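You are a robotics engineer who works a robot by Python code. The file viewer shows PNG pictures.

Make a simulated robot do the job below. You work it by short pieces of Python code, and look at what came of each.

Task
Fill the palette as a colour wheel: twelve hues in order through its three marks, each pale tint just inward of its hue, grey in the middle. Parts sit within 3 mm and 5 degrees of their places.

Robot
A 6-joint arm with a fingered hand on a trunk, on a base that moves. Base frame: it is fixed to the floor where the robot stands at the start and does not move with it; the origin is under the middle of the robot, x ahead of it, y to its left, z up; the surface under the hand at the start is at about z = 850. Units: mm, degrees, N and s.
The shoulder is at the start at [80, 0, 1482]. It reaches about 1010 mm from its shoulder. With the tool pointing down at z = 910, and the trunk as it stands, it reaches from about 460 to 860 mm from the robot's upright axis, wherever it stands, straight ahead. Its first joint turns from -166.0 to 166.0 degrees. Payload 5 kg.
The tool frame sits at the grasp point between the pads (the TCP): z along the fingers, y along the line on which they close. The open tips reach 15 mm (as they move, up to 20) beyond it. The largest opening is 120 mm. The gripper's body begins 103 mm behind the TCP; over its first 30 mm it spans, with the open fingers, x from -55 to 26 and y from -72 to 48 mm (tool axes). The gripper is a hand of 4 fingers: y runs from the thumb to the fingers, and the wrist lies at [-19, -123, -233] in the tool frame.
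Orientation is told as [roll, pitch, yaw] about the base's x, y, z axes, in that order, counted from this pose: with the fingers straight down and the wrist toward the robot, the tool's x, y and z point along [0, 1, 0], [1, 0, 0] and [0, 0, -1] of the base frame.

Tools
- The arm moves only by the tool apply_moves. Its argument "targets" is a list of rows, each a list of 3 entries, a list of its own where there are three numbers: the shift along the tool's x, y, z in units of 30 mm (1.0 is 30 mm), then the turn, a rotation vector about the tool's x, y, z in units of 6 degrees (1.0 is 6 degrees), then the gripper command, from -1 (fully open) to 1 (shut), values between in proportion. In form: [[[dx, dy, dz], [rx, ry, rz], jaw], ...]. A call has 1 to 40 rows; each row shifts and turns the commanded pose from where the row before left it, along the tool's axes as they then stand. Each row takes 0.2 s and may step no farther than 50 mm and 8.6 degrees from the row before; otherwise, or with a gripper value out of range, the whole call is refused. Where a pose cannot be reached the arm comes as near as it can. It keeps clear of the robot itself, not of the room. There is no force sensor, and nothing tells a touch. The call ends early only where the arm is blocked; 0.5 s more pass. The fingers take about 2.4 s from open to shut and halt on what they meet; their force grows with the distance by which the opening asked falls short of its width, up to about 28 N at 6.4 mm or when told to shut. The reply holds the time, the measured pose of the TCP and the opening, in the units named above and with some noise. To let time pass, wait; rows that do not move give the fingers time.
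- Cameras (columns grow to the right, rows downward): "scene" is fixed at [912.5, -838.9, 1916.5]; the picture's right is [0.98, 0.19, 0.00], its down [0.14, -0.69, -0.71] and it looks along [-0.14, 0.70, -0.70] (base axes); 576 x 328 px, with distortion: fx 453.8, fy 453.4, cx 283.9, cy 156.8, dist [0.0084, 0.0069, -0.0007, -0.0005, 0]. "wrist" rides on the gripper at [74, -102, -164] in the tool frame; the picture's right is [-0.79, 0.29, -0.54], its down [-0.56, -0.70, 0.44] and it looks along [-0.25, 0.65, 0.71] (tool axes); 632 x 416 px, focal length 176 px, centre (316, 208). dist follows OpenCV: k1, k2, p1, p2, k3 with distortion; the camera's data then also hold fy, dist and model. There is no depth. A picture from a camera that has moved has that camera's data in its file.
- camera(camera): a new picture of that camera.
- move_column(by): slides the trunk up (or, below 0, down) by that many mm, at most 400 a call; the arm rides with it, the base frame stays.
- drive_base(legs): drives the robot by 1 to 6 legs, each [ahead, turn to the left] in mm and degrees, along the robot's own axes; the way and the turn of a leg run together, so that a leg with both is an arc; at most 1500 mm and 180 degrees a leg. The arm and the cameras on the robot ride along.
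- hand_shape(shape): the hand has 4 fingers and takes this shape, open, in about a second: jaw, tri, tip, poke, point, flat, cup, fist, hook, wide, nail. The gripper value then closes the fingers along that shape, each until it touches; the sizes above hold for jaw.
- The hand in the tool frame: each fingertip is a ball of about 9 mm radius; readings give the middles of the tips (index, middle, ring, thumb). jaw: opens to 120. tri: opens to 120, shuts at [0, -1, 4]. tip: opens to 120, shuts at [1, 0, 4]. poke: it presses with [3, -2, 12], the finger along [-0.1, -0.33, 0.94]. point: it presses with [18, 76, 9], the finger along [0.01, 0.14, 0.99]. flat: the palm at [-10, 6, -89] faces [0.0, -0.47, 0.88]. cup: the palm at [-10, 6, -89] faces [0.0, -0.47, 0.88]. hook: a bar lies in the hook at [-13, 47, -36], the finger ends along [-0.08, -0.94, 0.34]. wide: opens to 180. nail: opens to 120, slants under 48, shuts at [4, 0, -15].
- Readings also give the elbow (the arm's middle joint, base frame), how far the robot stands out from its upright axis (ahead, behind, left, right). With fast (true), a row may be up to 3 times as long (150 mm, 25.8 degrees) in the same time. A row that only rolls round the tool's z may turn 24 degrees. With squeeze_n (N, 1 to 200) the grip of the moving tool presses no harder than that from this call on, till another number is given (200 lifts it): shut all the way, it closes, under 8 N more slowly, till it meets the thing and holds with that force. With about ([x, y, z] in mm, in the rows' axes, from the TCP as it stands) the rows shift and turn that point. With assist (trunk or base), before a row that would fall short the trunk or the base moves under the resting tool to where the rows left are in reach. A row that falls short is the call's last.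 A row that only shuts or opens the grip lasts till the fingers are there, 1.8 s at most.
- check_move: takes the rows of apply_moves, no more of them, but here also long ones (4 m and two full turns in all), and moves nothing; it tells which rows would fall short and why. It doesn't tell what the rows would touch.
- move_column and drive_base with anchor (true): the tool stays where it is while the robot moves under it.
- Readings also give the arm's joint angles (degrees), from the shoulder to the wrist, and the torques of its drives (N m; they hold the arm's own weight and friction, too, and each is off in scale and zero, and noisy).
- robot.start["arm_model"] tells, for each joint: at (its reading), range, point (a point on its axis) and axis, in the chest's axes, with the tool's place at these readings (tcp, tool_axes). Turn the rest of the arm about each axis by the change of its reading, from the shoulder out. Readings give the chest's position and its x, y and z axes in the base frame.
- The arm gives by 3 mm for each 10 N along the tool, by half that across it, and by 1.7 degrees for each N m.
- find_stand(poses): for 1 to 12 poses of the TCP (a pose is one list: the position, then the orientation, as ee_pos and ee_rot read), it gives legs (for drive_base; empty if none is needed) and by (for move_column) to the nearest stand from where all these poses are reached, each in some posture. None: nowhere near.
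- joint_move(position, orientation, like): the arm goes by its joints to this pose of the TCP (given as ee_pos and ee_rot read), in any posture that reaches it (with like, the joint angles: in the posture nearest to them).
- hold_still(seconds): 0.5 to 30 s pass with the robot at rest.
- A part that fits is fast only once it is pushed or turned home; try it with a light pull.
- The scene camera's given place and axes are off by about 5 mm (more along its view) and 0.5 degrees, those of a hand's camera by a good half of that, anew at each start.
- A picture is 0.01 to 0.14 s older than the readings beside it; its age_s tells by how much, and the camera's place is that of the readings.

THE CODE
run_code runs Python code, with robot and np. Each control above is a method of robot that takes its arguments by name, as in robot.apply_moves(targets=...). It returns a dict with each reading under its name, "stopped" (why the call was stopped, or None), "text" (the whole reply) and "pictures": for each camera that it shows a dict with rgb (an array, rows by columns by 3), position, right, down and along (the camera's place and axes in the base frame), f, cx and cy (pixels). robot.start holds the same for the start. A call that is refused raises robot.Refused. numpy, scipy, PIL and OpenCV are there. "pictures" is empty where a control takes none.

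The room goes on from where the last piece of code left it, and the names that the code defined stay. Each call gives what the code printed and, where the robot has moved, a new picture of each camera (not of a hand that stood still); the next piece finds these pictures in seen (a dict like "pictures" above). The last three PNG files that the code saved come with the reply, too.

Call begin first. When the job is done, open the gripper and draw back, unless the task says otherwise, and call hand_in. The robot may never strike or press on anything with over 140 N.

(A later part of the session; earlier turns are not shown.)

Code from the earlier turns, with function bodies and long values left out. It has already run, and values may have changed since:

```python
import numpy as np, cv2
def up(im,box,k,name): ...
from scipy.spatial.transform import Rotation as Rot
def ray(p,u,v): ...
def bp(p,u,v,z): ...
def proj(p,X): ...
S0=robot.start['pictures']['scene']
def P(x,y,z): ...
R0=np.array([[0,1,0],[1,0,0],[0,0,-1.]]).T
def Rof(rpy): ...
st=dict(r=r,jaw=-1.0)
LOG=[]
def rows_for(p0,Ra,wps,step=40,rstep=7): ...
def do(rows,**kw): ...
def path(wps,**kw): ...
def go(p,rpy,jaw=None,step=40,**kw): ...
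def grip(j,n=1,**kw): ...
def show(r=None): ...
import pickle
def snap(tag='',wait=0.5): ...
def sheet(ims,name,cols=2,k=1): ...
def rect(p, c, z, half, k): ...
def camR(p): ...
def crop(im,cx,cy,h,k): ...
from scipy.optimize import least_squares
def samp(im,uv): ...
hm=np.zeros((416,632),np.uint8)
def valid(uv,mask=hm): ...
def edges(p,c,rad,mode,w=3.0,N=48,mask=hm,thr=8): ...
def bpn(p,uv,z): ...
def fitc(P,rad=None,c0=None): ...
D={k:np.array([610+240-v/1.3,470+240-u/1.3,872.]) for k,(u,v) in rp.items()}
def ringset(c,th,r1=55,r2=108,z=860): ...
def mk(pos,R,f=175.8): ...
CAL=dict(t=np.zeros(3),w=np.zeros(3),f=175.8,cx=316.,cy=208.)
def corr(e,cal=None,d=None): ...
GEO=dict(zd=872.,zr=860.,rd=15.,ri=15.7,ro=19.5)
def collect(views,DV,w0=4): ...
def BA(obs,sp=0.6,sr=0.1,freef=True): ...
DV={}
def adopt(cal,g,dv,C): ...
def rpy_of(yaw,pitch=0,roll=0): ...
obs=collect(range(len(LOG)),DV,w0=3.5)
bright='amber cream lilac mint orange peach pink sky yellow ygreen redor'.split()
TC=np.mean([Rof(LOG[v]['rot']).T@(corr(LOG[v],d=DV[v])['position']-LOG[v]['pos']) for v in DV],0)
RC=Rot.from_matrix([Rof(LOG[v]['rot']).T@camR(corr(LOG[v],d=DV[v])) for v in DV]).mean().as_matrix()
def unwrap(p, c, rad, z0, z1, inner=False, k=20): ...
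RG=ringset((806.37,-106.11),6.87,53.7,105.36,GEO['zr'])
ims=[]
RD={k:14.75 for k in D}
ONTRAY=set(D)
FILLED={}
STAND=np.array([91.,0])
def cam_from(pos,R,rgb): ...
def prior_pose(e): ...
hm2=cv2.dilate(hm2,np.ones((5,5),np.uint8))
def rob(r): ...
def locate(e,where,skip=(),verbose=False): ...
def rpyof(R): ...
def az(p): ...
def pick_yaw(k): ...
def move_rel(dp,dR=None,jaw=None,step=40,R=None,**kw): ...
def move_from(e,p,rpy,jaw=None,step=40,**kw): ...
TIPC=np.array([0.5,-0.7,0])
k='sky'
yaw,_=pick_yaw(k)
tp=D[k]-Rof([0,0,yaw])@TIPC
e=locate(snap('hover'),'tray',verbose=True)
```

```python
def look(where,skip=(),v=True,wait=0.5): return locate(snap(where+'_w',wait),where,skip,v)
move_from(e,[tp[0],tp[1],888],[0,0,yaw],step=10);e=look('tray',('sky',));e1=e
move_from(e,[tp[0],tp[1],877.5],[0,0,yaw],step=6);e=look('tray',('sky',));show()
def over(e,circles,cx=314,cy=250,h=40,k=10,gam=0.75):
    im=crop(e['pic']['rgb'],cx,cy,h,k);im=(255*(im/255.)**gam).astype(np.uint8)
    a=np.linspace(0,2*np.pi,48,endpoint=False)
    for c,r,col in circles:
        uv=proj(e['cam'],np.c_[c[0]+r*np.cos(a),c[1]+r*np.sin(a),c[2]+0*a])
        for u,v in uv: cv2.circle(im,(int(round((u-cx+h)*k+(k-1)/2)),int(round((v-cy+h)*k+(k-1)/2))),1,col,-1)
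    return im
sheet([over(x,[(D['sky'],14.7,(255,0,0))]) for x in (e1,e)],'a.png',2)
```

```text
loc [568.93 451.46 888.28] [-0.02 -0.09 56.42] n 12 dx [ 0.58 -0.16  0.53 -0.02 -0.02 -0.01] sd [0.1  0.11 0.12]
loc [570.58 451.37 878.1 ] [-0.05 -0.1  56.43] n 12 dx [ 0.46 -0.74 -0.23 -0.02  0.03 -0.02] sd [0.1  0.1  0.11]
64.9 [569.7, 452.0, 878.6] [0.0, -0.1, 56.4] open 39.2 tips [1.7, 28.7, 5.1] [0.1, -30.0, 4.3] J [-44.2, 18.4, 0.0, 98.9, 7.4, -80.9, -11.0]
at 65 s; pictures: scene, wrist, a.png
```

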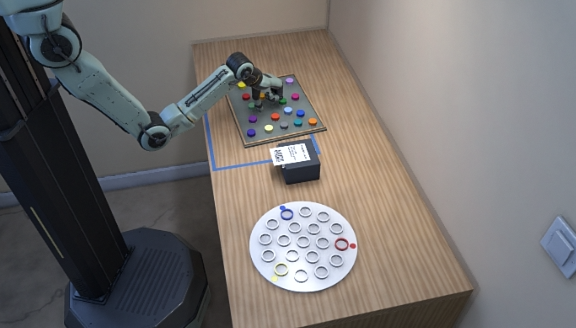

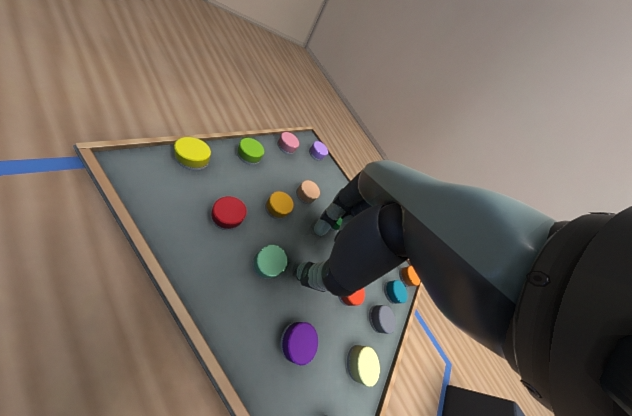

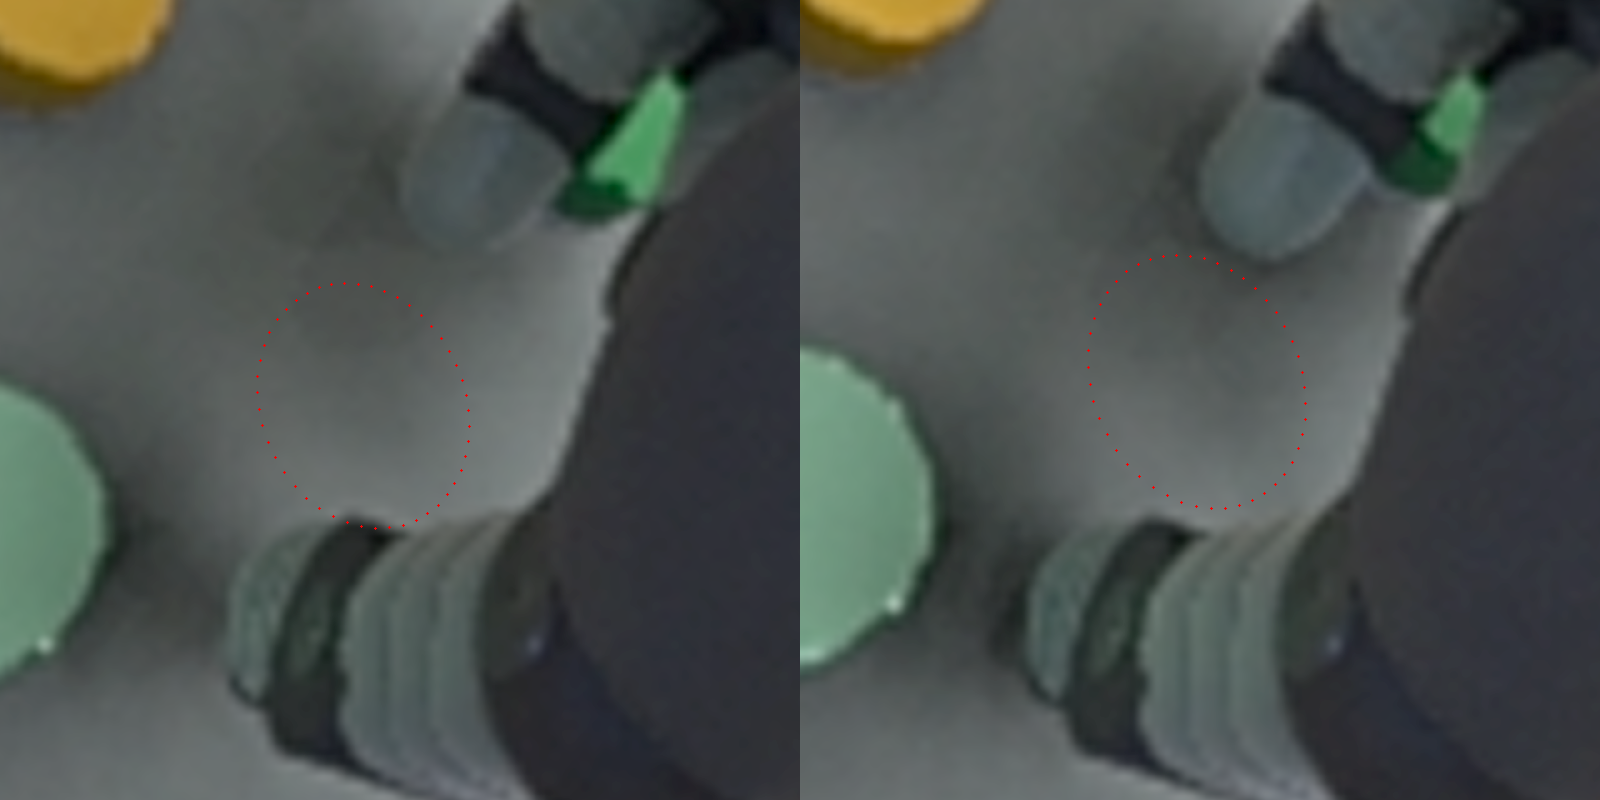

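```python
move_from(e,[tp[0],tp[1],930],[0,0,yaw],step=20)
go([720,400,960],[0,0,35],0.2);ea=look('tray',('sky',))
go([700,470,960],[0,0,40],0.2);eb=look('tray',('sky',))
go([660,380,970],[0,0,35],0.2);ec=look('tray',('sky',))
sheet([rect(x['cam'],(610,470),GEO['zd'],240,1.3) for x in (ea,eb,ec)],'a.png',3)
Sn=robot.camera(camera='scene')['pictures']['scene']
sheet([cv2.resize(x['rgb'][60:300,200:370],None,fx=4,fy=4,interpolation=cv2.INTER_CUBIC) for x in (S0,Sn)],'b.png',2)
```

```text
loc [717.82 398.62 959.78] [-0.12 -0.04 35.01] n 12 dx [-0.25  0.78 -0.51 -0.01 -0.03 -0.07] sd [0.14 0.15 0.23]
loc [698.93 471.3  959.  ] [-0.1   0.25 39.9 ] n 11 dx [-0.06 -0.03 -0.06 -0.01 -0.02 -0.01] sd [0.13 0.16 0.21]
loc [659.95 378.42 970.94] [-0.    0.01 35.36] n 15 dx [-0.4  -0.1   0.01 -0.01  0.04  0.04] sd [0.15 0.14 0.22]
at 71 s; pictures: scene, wrist, a.png, b.png
```

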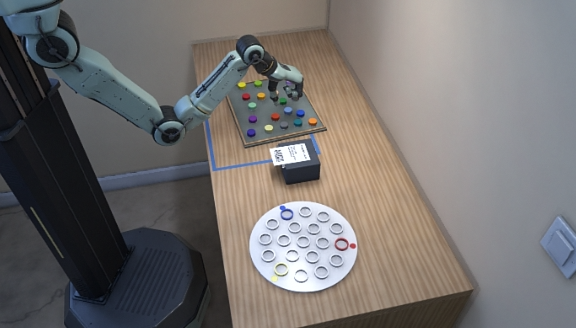

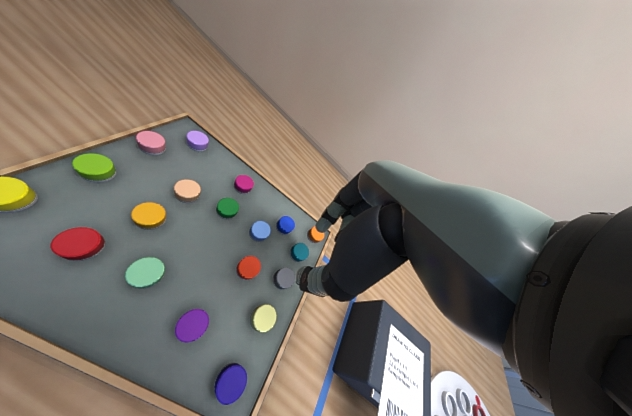

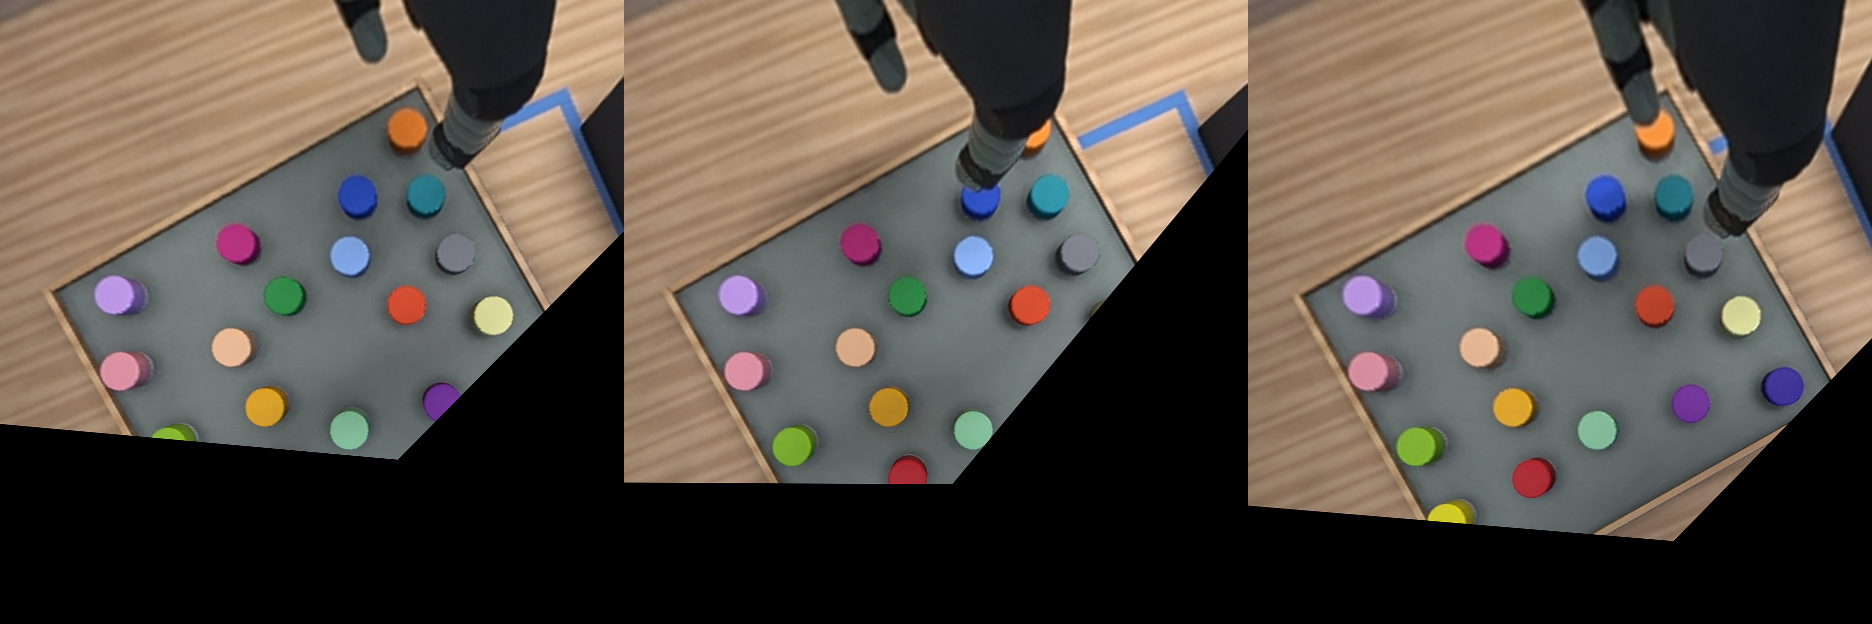

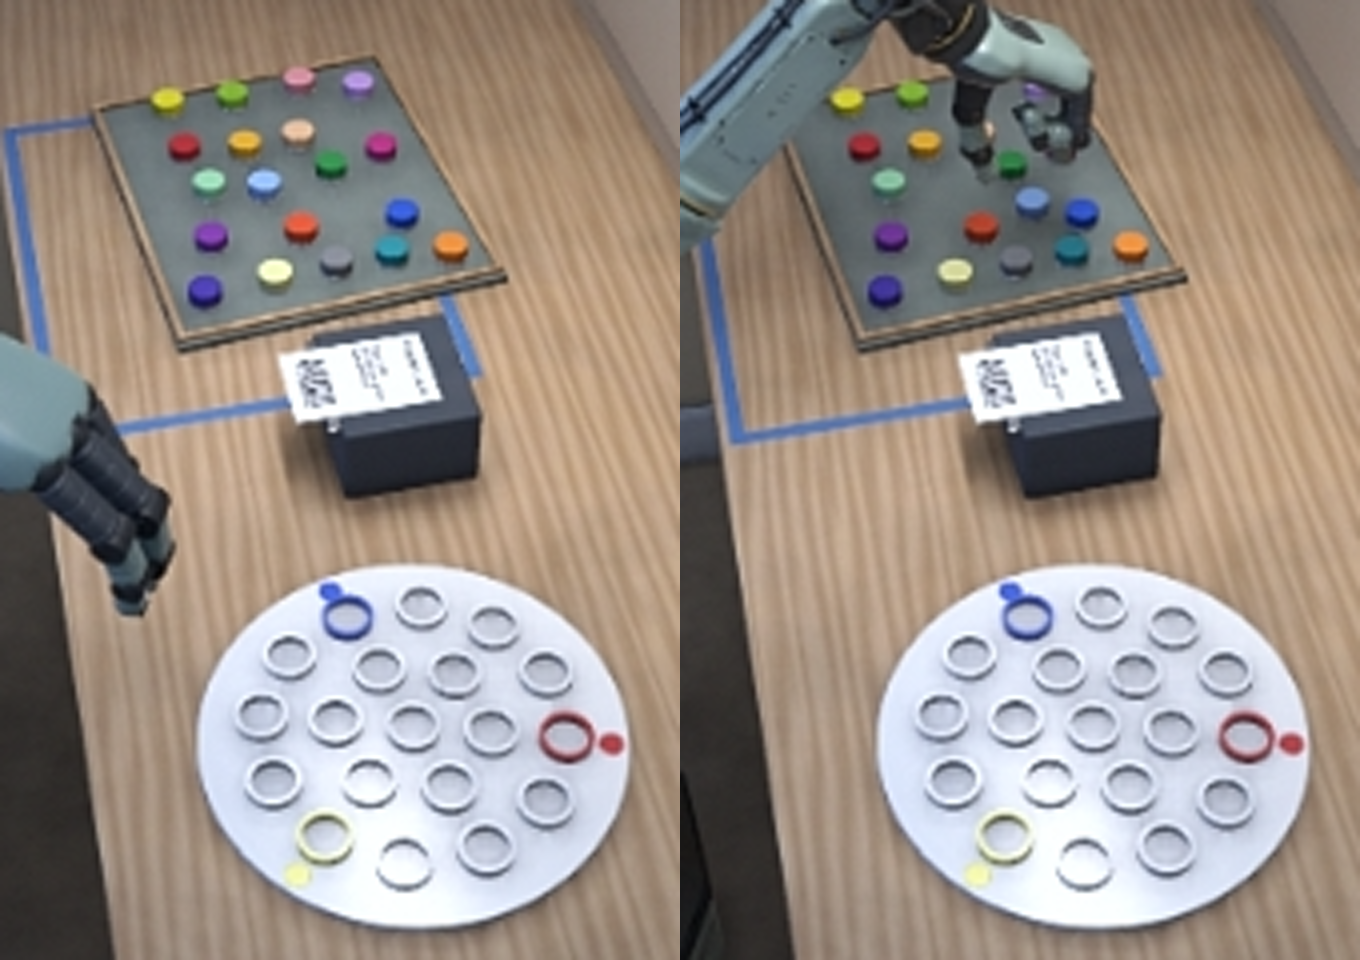

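```python
def finddisc(e,c,r,w0=4,mask=None,minn=20,fixr=False):
    c=np.array(c,float)
    for w in (w0,2.5,1.8):
        uv=edges(e['cam'],c,r,'disc',w=w,mask=mask)
        if len(uv)<minn: return None,0,len(uv)
        x,res=fitc(bpn(e['cam'],uv,c[2]),r if fixr else None,c);c[:2]=x[:2]
    return c,(r if fixr else x[2]),len(uv)
cs=[finddisc(x,[653,441,GEO['zd']],14.7) for x in (ea,eb,ec)];print(cs)
D['sky']=np.mean([c[0] for c in cs],0)
def pick_yaw(k):
    c=D[k];best=None
    for y in np.arange(az(c)-25,az(c)+40,1.):
        u=np.array([np.cos(np.radians(y)),np.sin(np.radians(y))]);cl=9
        for sg in (1,-1):
            t=c[:2]+sg*29*u
            for j in ONTRAY:
                if j!=k: cl=min(cl,np.linalg.norm(t-D[j][:2])-14.7-10)
            n1=.874*t[0]+.486*t[1];n2=.486*t[0]-.874*t[1]
            cl=min(cl,879.5-n1-2,42.1-n2-2,n2+291.3-2,n1-604-2)
        sc=cl-0.06*abs(y-az(c)-5)
        if best is None or sc>best[0]: best=(sc,y,cl)
    return best[1],best[2]
k='sky';yaw,cl=pick_yaw(k);tp=D[k]-Rof([0,0,yaw])@TIPC;print(yaw,cl,tp)
go([tp[0],tp[1],905],[0,0,yaw],0.33);e=look('tray',(k,));print(finddisc(e,D[k],14.7))
sheet([over(e,[(D['sky'],14.7,(255,0,0))])],'a.png',1)
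```

```text
[(array([653.37, 440.91, 876.77]), np.float64(14.631479553027168), 48), (array([653.27, 441.  , 876.77]), np.float64(14.76064702108091), 48), (array([653.2 , 441.33, 876.77]), np.float64(14.626032060236666), 48)]
73.11248766629672 9 [653.96 441.61 876.77]
loc [655.31 440.82 905.44] [-0.01 -0.44 73.  ] n 15 dx [-0.43 -0.21  0.14 -0.01  0.06 -0.  ] sd [0.09 0.11 0.18]
(array([653.36, 441.27, 876.77]), np.float64(14.893379564857742), 48)
at 73 s; pictures: scene, wrist, a.png
```

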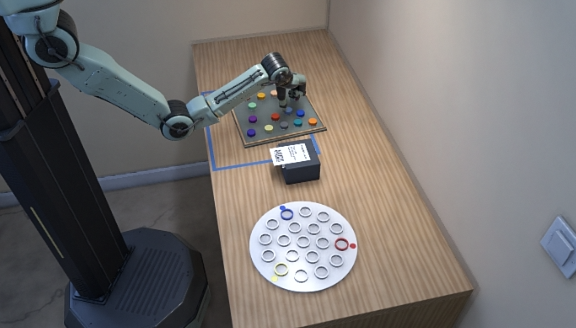

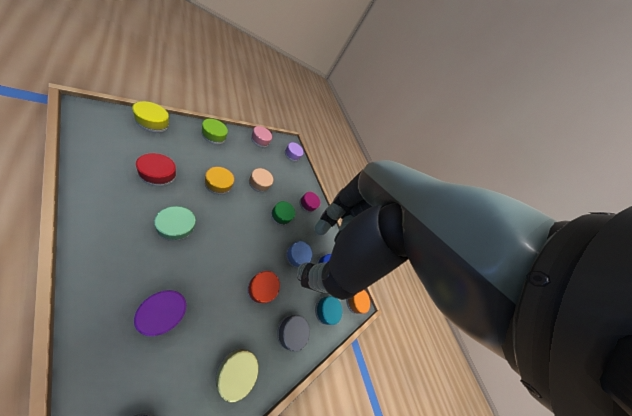

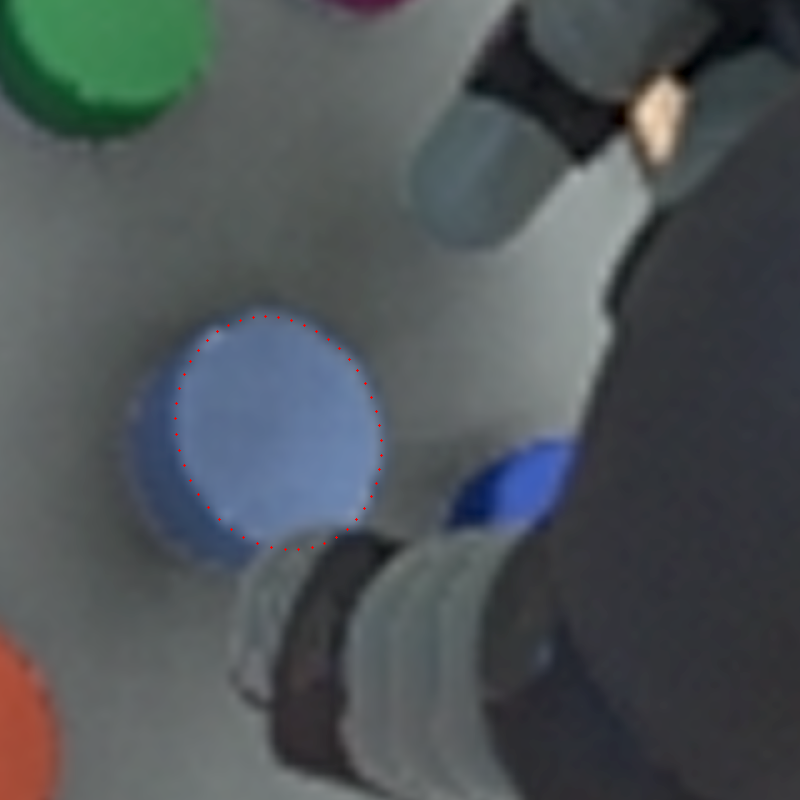

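```python
move_from(e,[tp[0],tp[1],877.3],[0,0,yaw],step=8);e1=look('tray',(k,));print(finddisc(e1,D[k],14.7));show()
grip(1.0,2,squeeze_n=10);e2=look('tray',(k,));show();print(finddisc(e2,D[k],14.7))
move_rel([0,0,25],step=8);e3=look('tray',(k,));show()
def intool(e,c): return e['R'].T@(np.array(c)-e['P'])
c2=finddisc(e2,D[k],14.7)[0];h2=intool(e2,c2);c3=finddisc(e3,e3['P']+e3['R']@h2,14.7);print(h2,intool(e3,c3[0]),c3)
sheet([over(e1,[(D[k],14.7,(255,0,0))],k=8),over(e2,[(D[k],14.7,(255,0,0))],k=8),over(e3,[(e3['P']+e3['R']@h2,14.7,(255,0,0))],k=8)],'a.png',3)
```

```text
loc [653.79 443.18 876.85] [ 0.18  0.18 72.96] n 15 dx [-0.08 -0.18  0.47 -0.    0.11 -0.05] sd [0.08 0.1  0.12]
(array([653.49, 441.91, 876.77]), np.float64(14.305333961414203), 47)
75.0 [653.6, 443.4, 876.8] [0.0, 0.1, 73.0] open 42.4 tips [-0.4, 28.8, 4.3] [-0.2, -30.5, 2.6] J [-34.5, 29.5, 0.0, 80.9, 22.3, -80.8, -36.1]
loc [653.76 443.14 876.82] [ 0.19  0.19 72.97] n 15 dx [-0.11 -0.14  0.44 -0.01  0.13 -0.05] sd [0.08 0.1  0.12]
77.4 [653.6, 443.3, 876.8] [0.0, 0.1, 73.0] open 28.9 tips [1.9, 20.4, 4.0] [0.0, -21.7, 3.0] J [-34.5, 29.5, 0.0, 80.9, 22.3, -80.8, -36.1]
(array([653.85, 443.93, 876.77]), np.float64(13.68453982878508), 44)
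loc [652.46 442.65 902.01] [ 0.14  0.18 72.97] n 16 dx [ 0.05  0.04  0.31  0.01  0.07 -0.01] sd [0.08 0.1  0.13]
79.2 [652.9, 442.5, 901.6] [0.0, 0.1, 73.0] open 27.7 tips [1.9, 20.4, 4.0] [0.8, -22.3, 3.3] J [-34.5, 30.3, 0.0, 83.9, 22.1, -84.3, -34.7]
[0.15 0.79 0.05] [0.95 0.56 0.05] (array([651.71, 443.46, 901.96]), np.float64(13.839579042692396), 36)
at 79 s; pictures: scene, wrist, a.png
```

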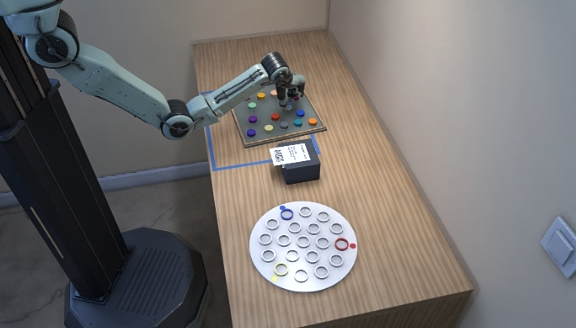

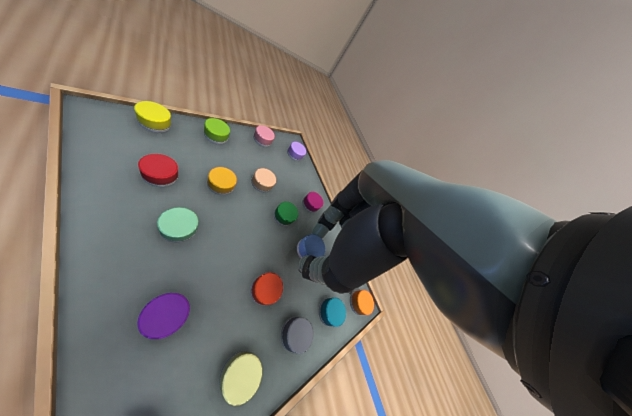

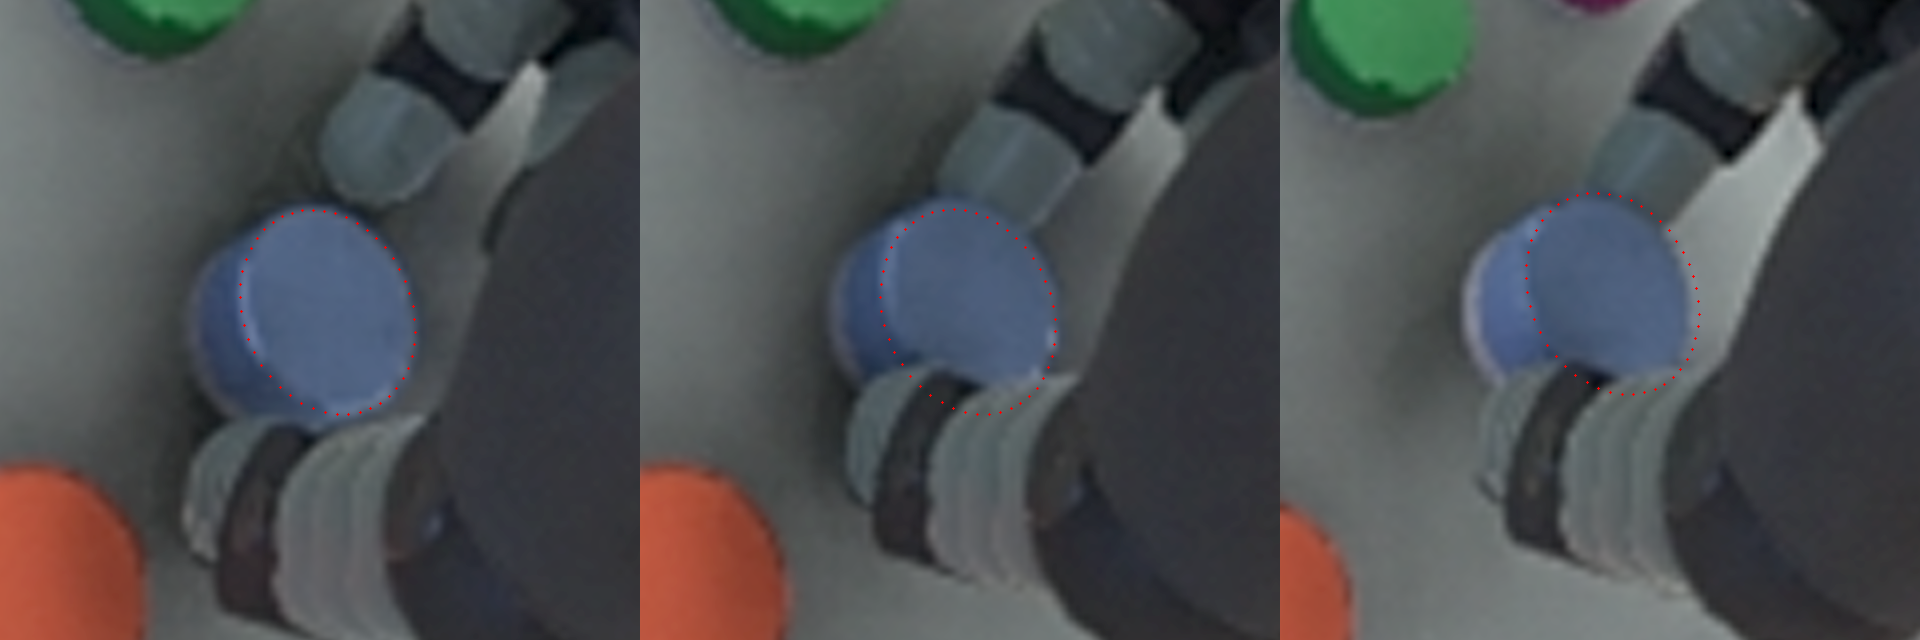

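```python
e4=look('tray',(k,),wait=3);show()
move_from(e4,e2['P']+[0,0,3],[0,0,yaw],step=8)
e5=look('tray',(k,))
move_from(e5,e2['P']+[0,0,0.2],[0,0,yaw],step=2)
e6=look('tray',(k,))
grip(0.33,2);e7=look('tray',(k,));show()
move_rel([0,0,70],step=15)
r=robot.hand_shape(shape='tri');st['r']=r;show();print(r['fingertips'])
for j in (0,0.2,0.3,0.4,0.5,0.6,0.3):
    r=grip(j,2);print(j,r['opening'],r['fingertips'])
e8=look('tray',(k,));print(finddisc(e8,D[k],14.7))
sheet([over(x,[(x['P']+x['R']@h2,14.7,(255,0,0))],k=6) for x in (e3,e4,e5,e6,e7,e8)],'a.png',3)
```

```text
loc [652.51 442.6  901.92] [ 0.15  0.2  72.96] n 16 dx [ 0.06 -0.    0.33 -0.01  0.08 -0.02] sd [0.09 0.1  0.13]
82.2 [652.9, 442.5, 901.5] [0.0, 0.1, 73.0] open 28.3 tips [2.2, 21.9, 3.7] [0.8, -22.3, 3.3] J [-34.5, 30.3, 0.0, 83.9, 22.1, -84.3, -34.7]
loc [655.55 443.37 879.38] [-0.14  0.1  72.97] n 16 dx [-0.13 -0.37  0.42 -0.01  0.06 -0.  ] sd [0.08 0.11 0.12]
loc [653.69 443.28 876.79] [-0.18  0.07 72.98] n 15 dx [-0.5  -0.82 -0.02 -0.04  0.05 -0.02] sd [0.08 0.1  0.12]
loc [653.71 443.32 876.68] [-0.15  0.1  73.48] n 15 dx [-0.3  -0.6   0.14  0.    0.07 -0.03] sd [0.08 0.1  0.12]
87.0 [654.1, 443.7, 876.6] [-0.2, 0.1, 73.5] open 42.6 tips [0.7, 28.9, 5.3] [-0.3, -30.2, 2.9] J [-34.5, 29.4, 0.0, 81.0, 22.4, -80.6, -36.8]
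89.3 [653.4, 442.6, 945.8] [-0.2, 0.1, 73.5] open 110.7 tips [10.1, 63.7, 6.2] [-0.1, -69.1, 1.8] J [-34.5, 32.6, 0.0, 87.8, 22.1, -90.0, -33.0]
[[10.1, 63.7, 6.2], [-11.2, 64.1, 4.6], [-33.6, -9.3, -66.2], [-0.1, -69.1, 1.8]]
0 59.5 [[10.9, 38.5, 4.7], [-11.1, 38.9, 6.0], [-32.9, -8.6, -66.4], [0.4, -40.2, 3.7]]
0.2 46.8 [[10.5, 33.3, 4.9], [-11.0, 34.0, 5.4], [-32.9, -8.6, -66.4], [-0.7, -34.3, 3.7]]
0.3 41.2 [[11.0, 29.8, 4.2], [-11.2, 30.1, 4.7], [-33.2, -7.8, -64.6], [-0.2, -31.0, 3.6]]
0.4 36.6 [[11.4, 27.6, 5.3], [-12.6, 26.1, 5.3], [-32.7, -8.3, -65.6], [0.0, -28.2, 3.2]]
0.5 28.7 [[11.0, 23.2, 5.2], [-10.6, 23.3, 3.2], [-32.7, -8.3, -65.6], [0.0, -23.2, 2.8]]
0.6 26.0 [[10.8, 21.8, 5.2], [-10.4, 21.6, 4.8], [-33.6, -8.1, -65.1], [-0.4, -21.9, 2.8]]
0.3 41.4 [[11.3, 29.5, 4.7], [-10.7, 30.5, 5.8], [-33.6, -8.1, -65.1], [0.1, -31.6, 3.0]]
loc [653.52 442.77 946.97] [-0.18  0.09 73.48] n 15 dx [-0.08 -0.17  0.54 -0.    0.01 -0.01] sd [0.11 0.12 0.19]
(array([653.35, 443.28, 876.77]), np.float64(14.91598142108342), 48)
at 98 s; pictures: scene, wrist, a.png
```

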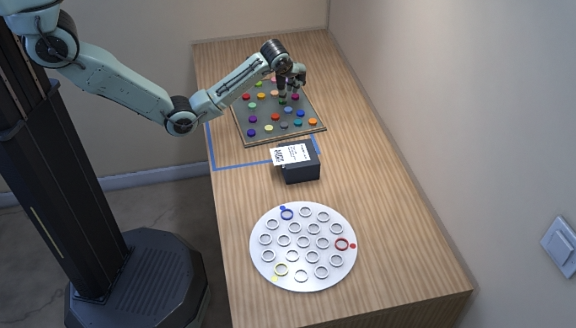

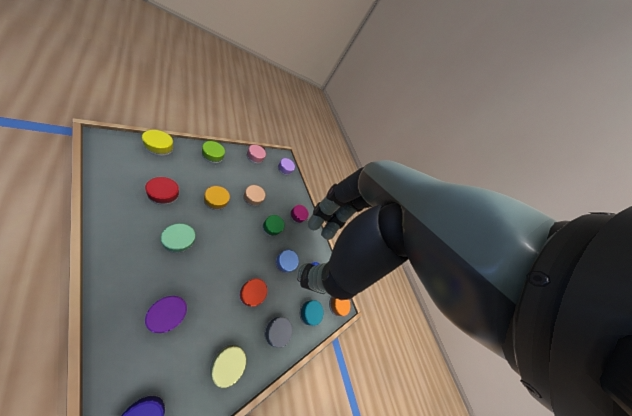

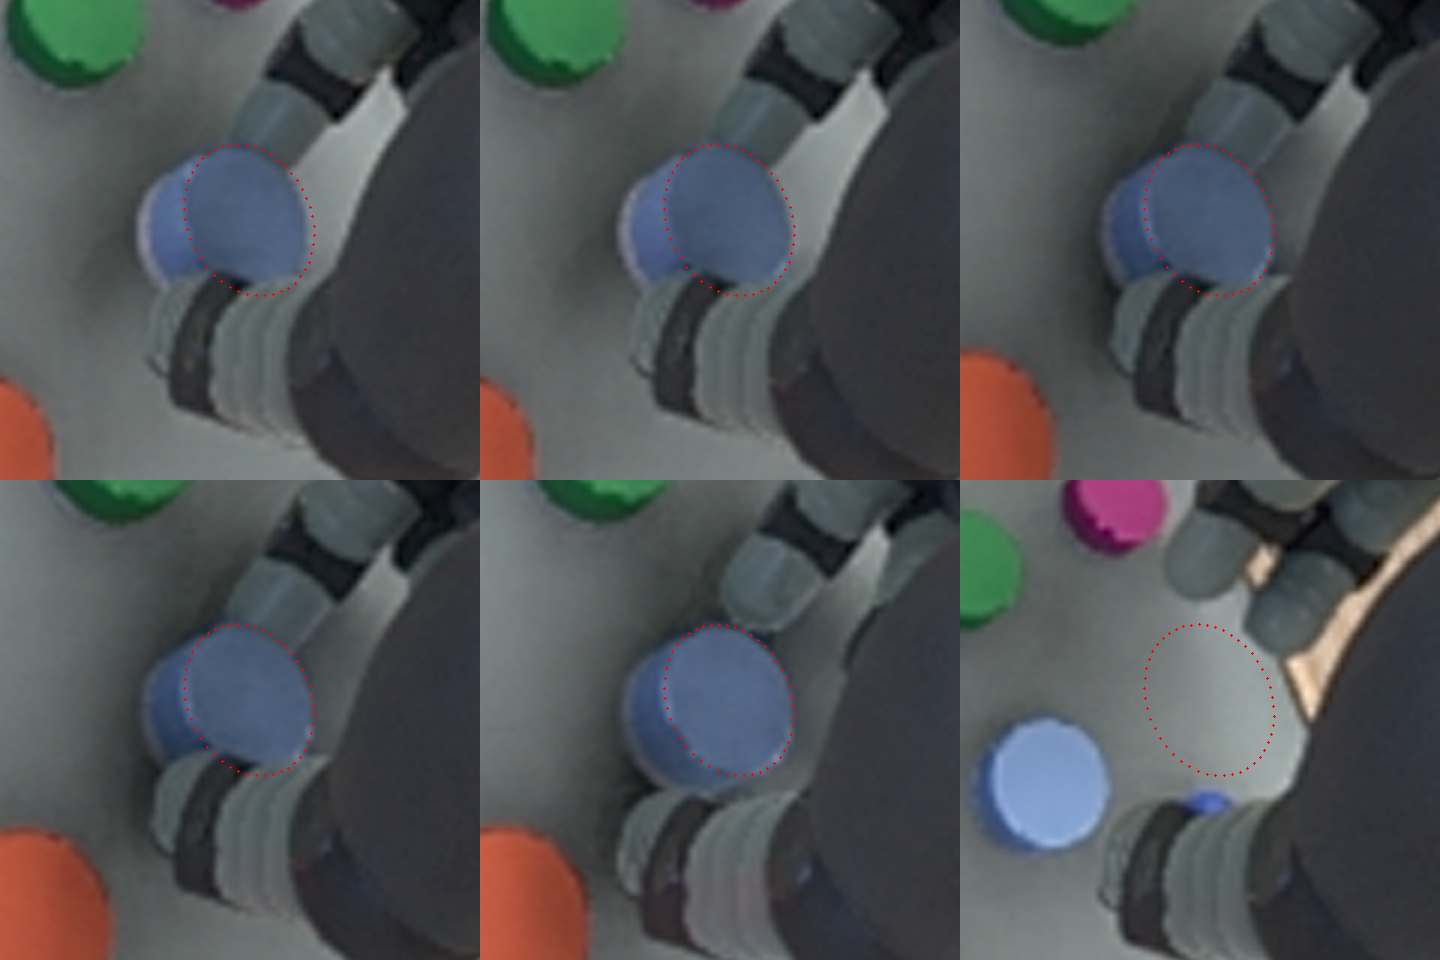

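```python
D['sky']=np.array([653.3,443.2,GEO['zd']])
TIPC=np.array([0,0.9,0]);TIPS=np.array([[11,26.2,0],[-11,26.2,0],[0,-29,0.]])
cv2.fillPoly(hm2,[np.array([(305,225),(312,203),(350,170),(362,156),(370,200),(335,245)])],1)
def pick_yaw(k):
    c=D[k];best=None
    for y in np.arange(az(c)-25,az(c)+40,1.):
        cl=8
        for t in (c+TIPS@Rof([0,0,y]).T)[:,:2]:
            for j in ONTRAY:
                if j!=k: cl=min(cl,np.linalg.norm(t-D[j][:2])-14.7-10)
            n1=.874*t[0]+.486*t[1];n2=.486*t[0]-.874*t[1]
            cl=min(cl,879.5-n1-2,42.1-n2-2,n2+291.3-2,n1-604-2)
        sc=cl-0.05*abs(y-az(c)-5)
        if best is None or sc>best[0]: best=(sc,y,cl)
    return best[1],best[2]
for j in D: print(j,'az %.0f yaw %.0f clear %.1f'%(az(D[j]),*pick_yaw(j)))
yaw,cl=pick_yaw(k);tp=D[k]-Rof([0,0,yaw])@TIPC
move_from(e8,[tp[0],tp[1],897],[0,0,yaw],0.4,step=15);e=look('tray',(k,))
move_from(e,[tp[0],tp[1],877.0],[0,0,yaw],step=6);e1=look('tray',(k,));show();print(intool(e1,D[k]))
grip(1.0,2,squeeze_n=10);e2=look('tray',(k,));show();print(st['r']['fingertips'])
move_rel([0,0,25],step=8);e3=look('tray',(k,));show()
h1=intool(e1,D[k])
sheet([over(x,[(x['P']+x['R']@h1,14.7,(255,0,0))],k=8) for x in (e1,e2,e3)],'a.png',3)
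```

```text
orange az 31 yaw 31 clear 1.3
blue az 36 yaw 41 clear 8.0
teal az 32 yaw 53 clear 1.8
grey az 32 yaw 27 clear 1.8
magenta az 43 yaw 73 clear 8.0
lilac az 49 yaw 88 clear 7.8
green az 43 yaw 42 clear 5.2
redor az 37 yaw 42 clear 8.0
cream az 33 yaw 31 clear 7.2
peach az 47 yaw 63 clear 8.0
sky az 38 yaw 66 clear 8.0
pink az 53 yaw 42 clear 7.3
indigo az 33 yaw 72 clear 0.4
violet az 39 yaw 44 clear 8.0
amber az 49 yaw 85 clear 8.0
mint az 46 yaw 51 clear 8.0
ygreen az 54 yaw 49 clear 8.0
red az 52 yaw 62 clear 8.0
yellow az 57 yaw 32 clear 7.3
loc [653.53 442.91 897.56] [ 0.22 -0.   66.18] n 14 dx [ 0.42  0.21 -0.12 -0.02  0.03 -0.  ] sd [0.09 0.11 0.18]
loc [652.21 442.2  877.39] [ 0.29 -0.01 66.2 ] n 14 dx [-0.07  0.34 -0.17 -0.01  0.03  0.03] sd [0.08 0.12 0.18]
101.0 [651.8, 442.1, 878.0] [0.3, 0.0, 66.2] open 35.7 tips [11.0, 27.0, 4.4] [0.3, -27.6, 3.6] J [-35.5, 27.6, 0.0, 83.9, 18.4, -79.2, -28.8]
[-0.59  1.36  0.61]
loc [652.21 442.17 877.29] [ 0.29 -0.01 66.2 ] n 14 dx [-0.02  0.31 -0.11 -0.01  0.03  0.03] sd [0.08 0.12 0.18]
102.8 [651.8, 442.1, 877.8] [0.3, 0.0, 66.2] open 22.5 tips [10.7, 18.9, 5.1] [0.0, -22.0, 2.6] J [-35.5, 27.6, 0.0, 83.9, 18.4, -79.2, -28.8]
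[[10.7, 18.9, 5.1], [-11.5, 19.4, 5.1], [-33.2, -7.5, -74.1], [0.0, -22.0, 2.6]]
loc [651.72 442.47 901.64] [ 0.3  -0.05 66.2 ] n 14 dx [-0.25  0.14  0.6   0.02  0.03  0.01] sd [0.09 0.12 0.18]
104.5 [652.4, 442.0, 901.0] [0.3, 0.0, 66.2] open 22.2 tips [10.7, 18.9, 5.1] [0.0, -22.0, 2.6] J [-35.6, 28.6, 0.0, 86.5, 18.2, -82.6, -27.6]
at 105 s; pictures: scene, wrist, a.png
```

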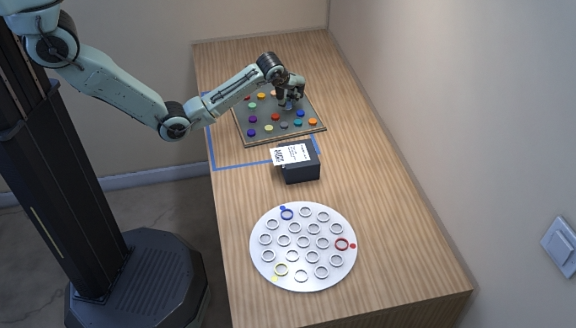

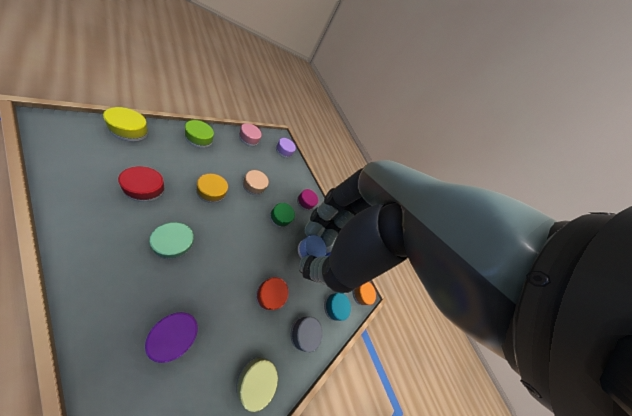

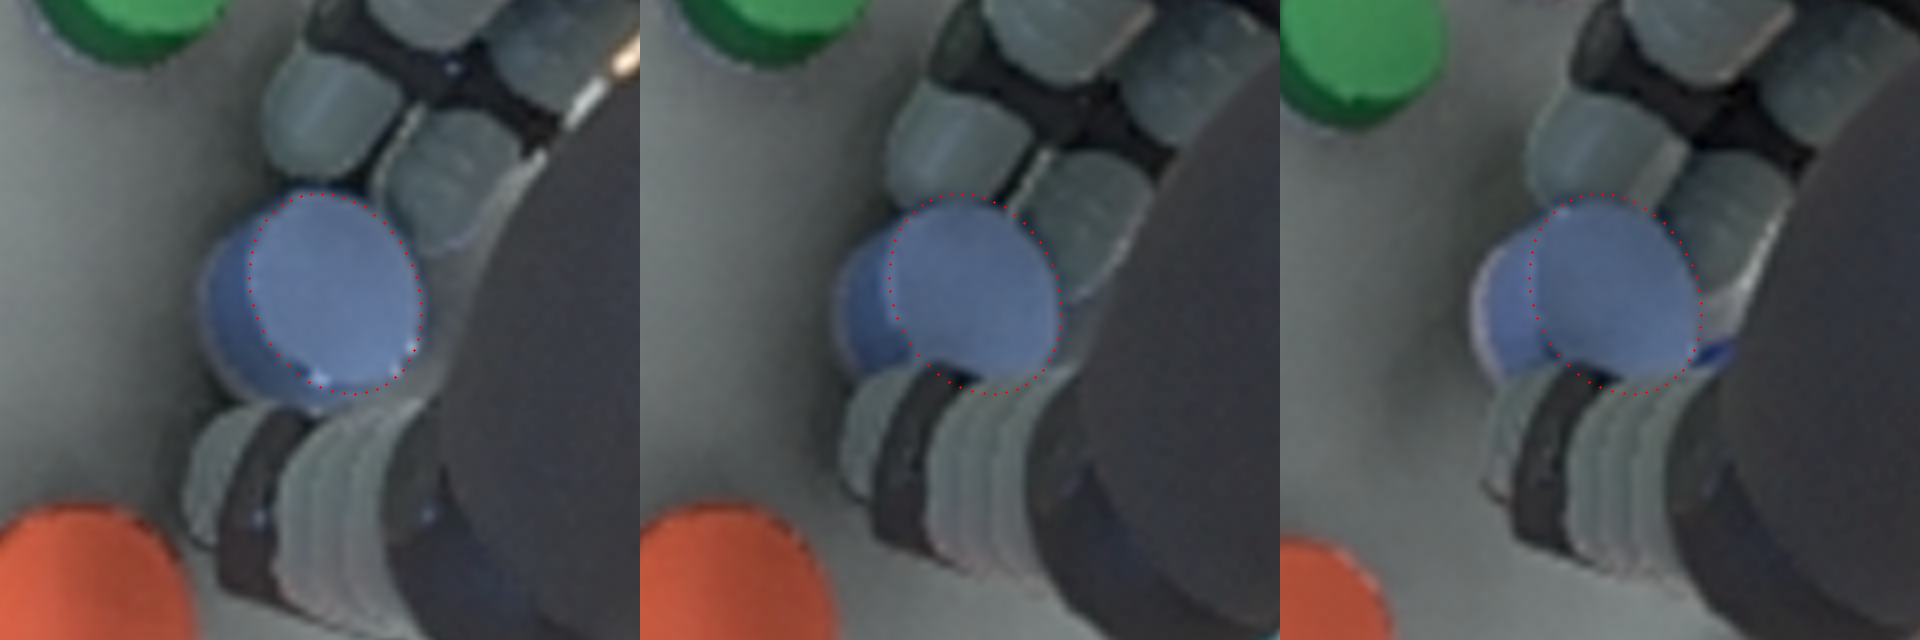

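```python
ep=e3
for d in [(0,0,0),(0,0,-3),(0,0,-3),(1,0,0),(1,0,0),(.5,0,0),(-.5,0,0),(-.5,0,0),(-1,0,0),(0,1,0),(0,.5,0),(0,-.5,0),(0,-.5,0),(0,-1,0),(0,0,-3),(0,0,-3),(0,0,2),(0,0,-2)]:
    move_rel(d,R=ep['R']);e=look('tray',(k,),v=False)
    print(d,e['P']-ep['P'],'err',e['P']-ep['P']-d,rpyof(e['R']),'read',e['pos']-ep['pos'],e['J']);ep=e
```

```text
(0, 0, 0) [-0.02 -0.04 -0.11] err [-0.02 -0.04 -0.11] [ 0.31 -0.06 66.2 ] read [ 0.   0.  -0.1] [-35.6  28.6   0.   86.5  18.2 -82.6 -27.6]
(0, 0, -3) [ 0.    0.09 -1.97] err [0.   0.09 1.03] [ 0.25 -0.03 66.19] read [-0.7 -0.3 -1.2] [-35.6  28.5   0.   86.3  18.2 -82.3 -27.7]
(0, 0, -3) [ 0.23  0.35 -3.9 ] err [ 0.23  0.35 -0.9 ] [ 0.29 -0.   66.2 ] read [ 0.   2.  -4.4] [-35.6  28.4   0.   85.8  18.3 -81.7 -27.9]
(1, 0, 0) [ 1.15  0.37 -0.22] err [ 0.15  0.37 -0.22] [ 0.28 -0.02 66.2 ] read [ 2.6 -0.9  1. ] [-35.5  28.5   0.   85.6  18.3 -81.6 -27.9]
(1, 0, 0) [ 0.65 -0.37  0.54] err [-0.35 -0.37  0.54] [ 0.28 -0.   66.2 ] read [ 0.6 -0.3  0.2] [-35.5  28.6   0.   85.5  18.3 -81.7 -28. ]
(0.5, 0, 0) [-0.06 -0.03 -0.02] err [-0.56 -0.03 -0.02] [ 0.29 -0.01 66.2 ] read [-0.1  0.   0. ] [-35.5  28.6   0.   85.5  18.3 -81.7 -28. ]
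(-0.5, 0, 0) [0.03 0.01 0.02] err [0.53 0.01 0.02] [ 0.29  0.01 66.2 ] read [0. 0. 0.] [-35.5  28.6   0.   85.5  18.3 -81.7 -28. ]
(-0.5, 0, 0) [-0.91 -0.11 -0.48] err [-0.41 -0.11 -0.48] [ 0.34 -0.01 66.19] read [-1.8 -0.1 -0.7] [-35.5  28.5   0.   85.7  18.3 -81.7 -27.9]
(-1, 0, 0) [-0.88  0.07 -0.26] err [ 0.12  0.07 -0.26] [ 0.33 -0.02 66.22] read [-0.4  1.9 -1.1] [-35.6  28.4   0.   85.9  18.3 -81.7 -27.9]
(0, 1, 0) [0.13 0.73 0.76] err [ 0.13 -0.27  0.76] [ 0.31 -0.01 66.2 ] read [ 0.6 -0.7  1.4] [-35.6  28.5   0.   85.8  18.2 -81.7 -27.8]
(0, 0.5, 0) [-0.07  0.01 -0.13] err [-0.07 -0.49 -0.13] [ 0.33 -0.   66.2 ] read [-0.1  0.  -0.2] [-35.6  28.5   0.   85.8  18.2 -81.7 -27.8]
(0, -0.5, 0) [0.05 0.01 0.06] err [0.05 0.51 0.06] [ 0.32 -0.   66.2 ] read [0.  0.  0.1] [-35.6  28.5   0.   85.8  18.2 -81.7 -27.8]
(0, -0.5, 0) [ 0.25 -0.78 -0.32] err [ 0.25 -0.28 -0.32] [ 0.31 -0.03 66.21] read [-0.7  0.1 -0.9] [-35.5  28.4   0.   85.8  18.3 -81.7 -27.9]
(0, -1, 0) [ 0.23 -0.88 -0.13] err [ 0.23  0.12 -0.13] [ 0.31 -0.01 66.21] read [ 0.  -1.5  0.5] [-35.5  28.4   0.   85.9  18.3 -81.8 -28. ]
(0, 0, -3) [-0.84  0.02 -3.05] err [-0.84  0.02 -0.05] [ 0.33 -0.01 66.21] read [-0.7  0.  -3.6] [-35.5  28.2   0.   85.7  18.3 -81.4 -28. ]
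(0, 0, -3) [ 0.29  0.23 -2.7 ] err [0.29 0.23 0.3 ] [ 0.3  -0.04 66.21] read [ 0.6  0.  -2.3] [-35.5  28.1   0.   85.4  18.3 -81.  -28.2]
(0, 0, 2) [0.04 0.14 1.7 ] err [ 0.04  0.14 -0.3 ] [ 0.32 -0.03 66.22] read [0.1 0.5 1.5] [-35.5  28.2   0.   85.5  18.3 -81.2 -28.1]
(0, 0, -2) [ 0.22 -1.08 -2.  ] err [ 0.22 -1.08  0.  ] [ 0.3  -0.01 66.19] read [ 0.8 -1.4 -1.6] [-35.4  28.    0.   85.4  18.4 -81.  -28.3]
at 122 s; pictures: scene, wrist
```

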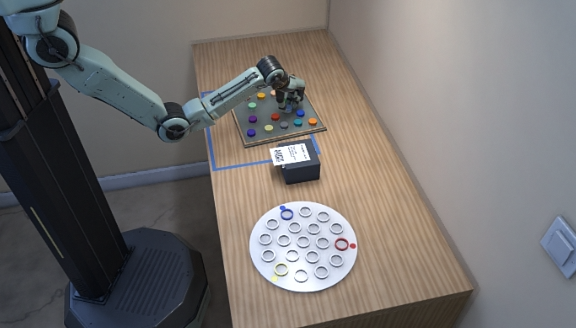

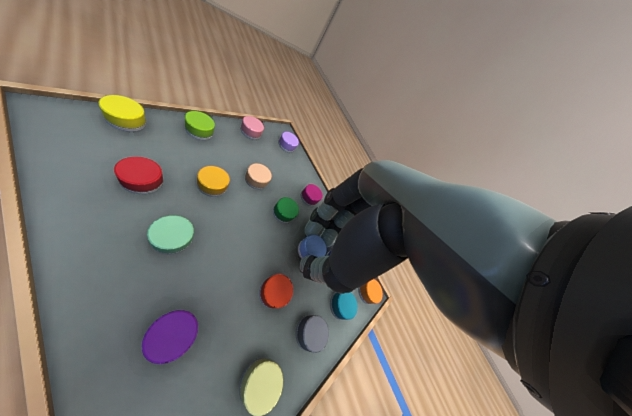

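```python
def disc_from_above(k,e):
    return finddisc(e,D[k],14.7)
REC=[]
move_from(ep,e2['P']+[0,0,0.2],[0,0,yaw],step=4)
for off in [(1.5,0),(-1,1.5),None]:
    g=look('tray',(k,),v=False)
    grip(0.4,2);o=look('tray',(k,),v=False)
    move_rel([0,0,30],step=8);a=look('tray',(k,),v=False)
    move_rel(a['R']@np.array([-25,15,-10]),step=10);b=look('tray',(k,),v=False)
    ca=finddisc(a,D[k],14.7,mask=hm)[0];cb=finddisc(b,D[k],14.7)[0];co=finddisc(o,D[k],14.7)[0]
    D[k]=cb
    print('a',ca,'b',cb,'o',co,'in hand',intool(g,cb),'open',intool(o,cb),g['opening']);REC.append((g,o,a,b,cb))
    tp=D[k]-Rof([0,0,yaw])@(np.array([0,0.3,0]) if off is None else np.array([*off,0]))
    move_from(b,[tp[0],tp[1],897],[0,0,yaw],0.4,step=15);e=look('tray',(k,),v=False)
    move_from(e,[tp[0],tp[1],877.0],[0,0,yaw],step=6);e1=look('tray',(k,),v=False);print(' before grip',intool(e1,D[k]))
    grip(1.0,2,squeeze_n=10)
e2=look('tray',(k,))
sheet([over(x[i],[(x[4],14.7,(255,0,0))],k=7) for i in (0,1) for x in REC],'a.png',3)
```

```text
a [652.86 442.65 876.77] b [652.47 443.01 876.77] o [652.67 442.99 876.77] in hand [0.04 0.02 0.68] open [0.04 0.09 0.77] 21.9
 before grip [0.57 0.17 1.18]
a [652.4  443.07 876.77] b [652.01 443.2  876.77] o [652.12 443.54 876.77] in hand [1.06 0.12 1.12] open [1.09 0.1  1.31] 23.2
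 before grip [-1.24  1.95 -0.02]
a [651.3  440.58 876.77] b [650.74 440.73 876.77] o [650.7  441.24 876.77] in hand [-1.17 -0.78 -0.12] open [-1.09 -0.82 -0.1 ] 23.4
 before grip [-0.84 -0.43  0.82]
loc [650.12 441.74 877.93] [ 0.19 -0.14 66.23] n 13 dx [ 0.11 -0.73 -0.38 -0.07  0.01  0.03] sd [0.08 0.12 0.18]
at 155 s; pictures: scene, wrist, a.png
```

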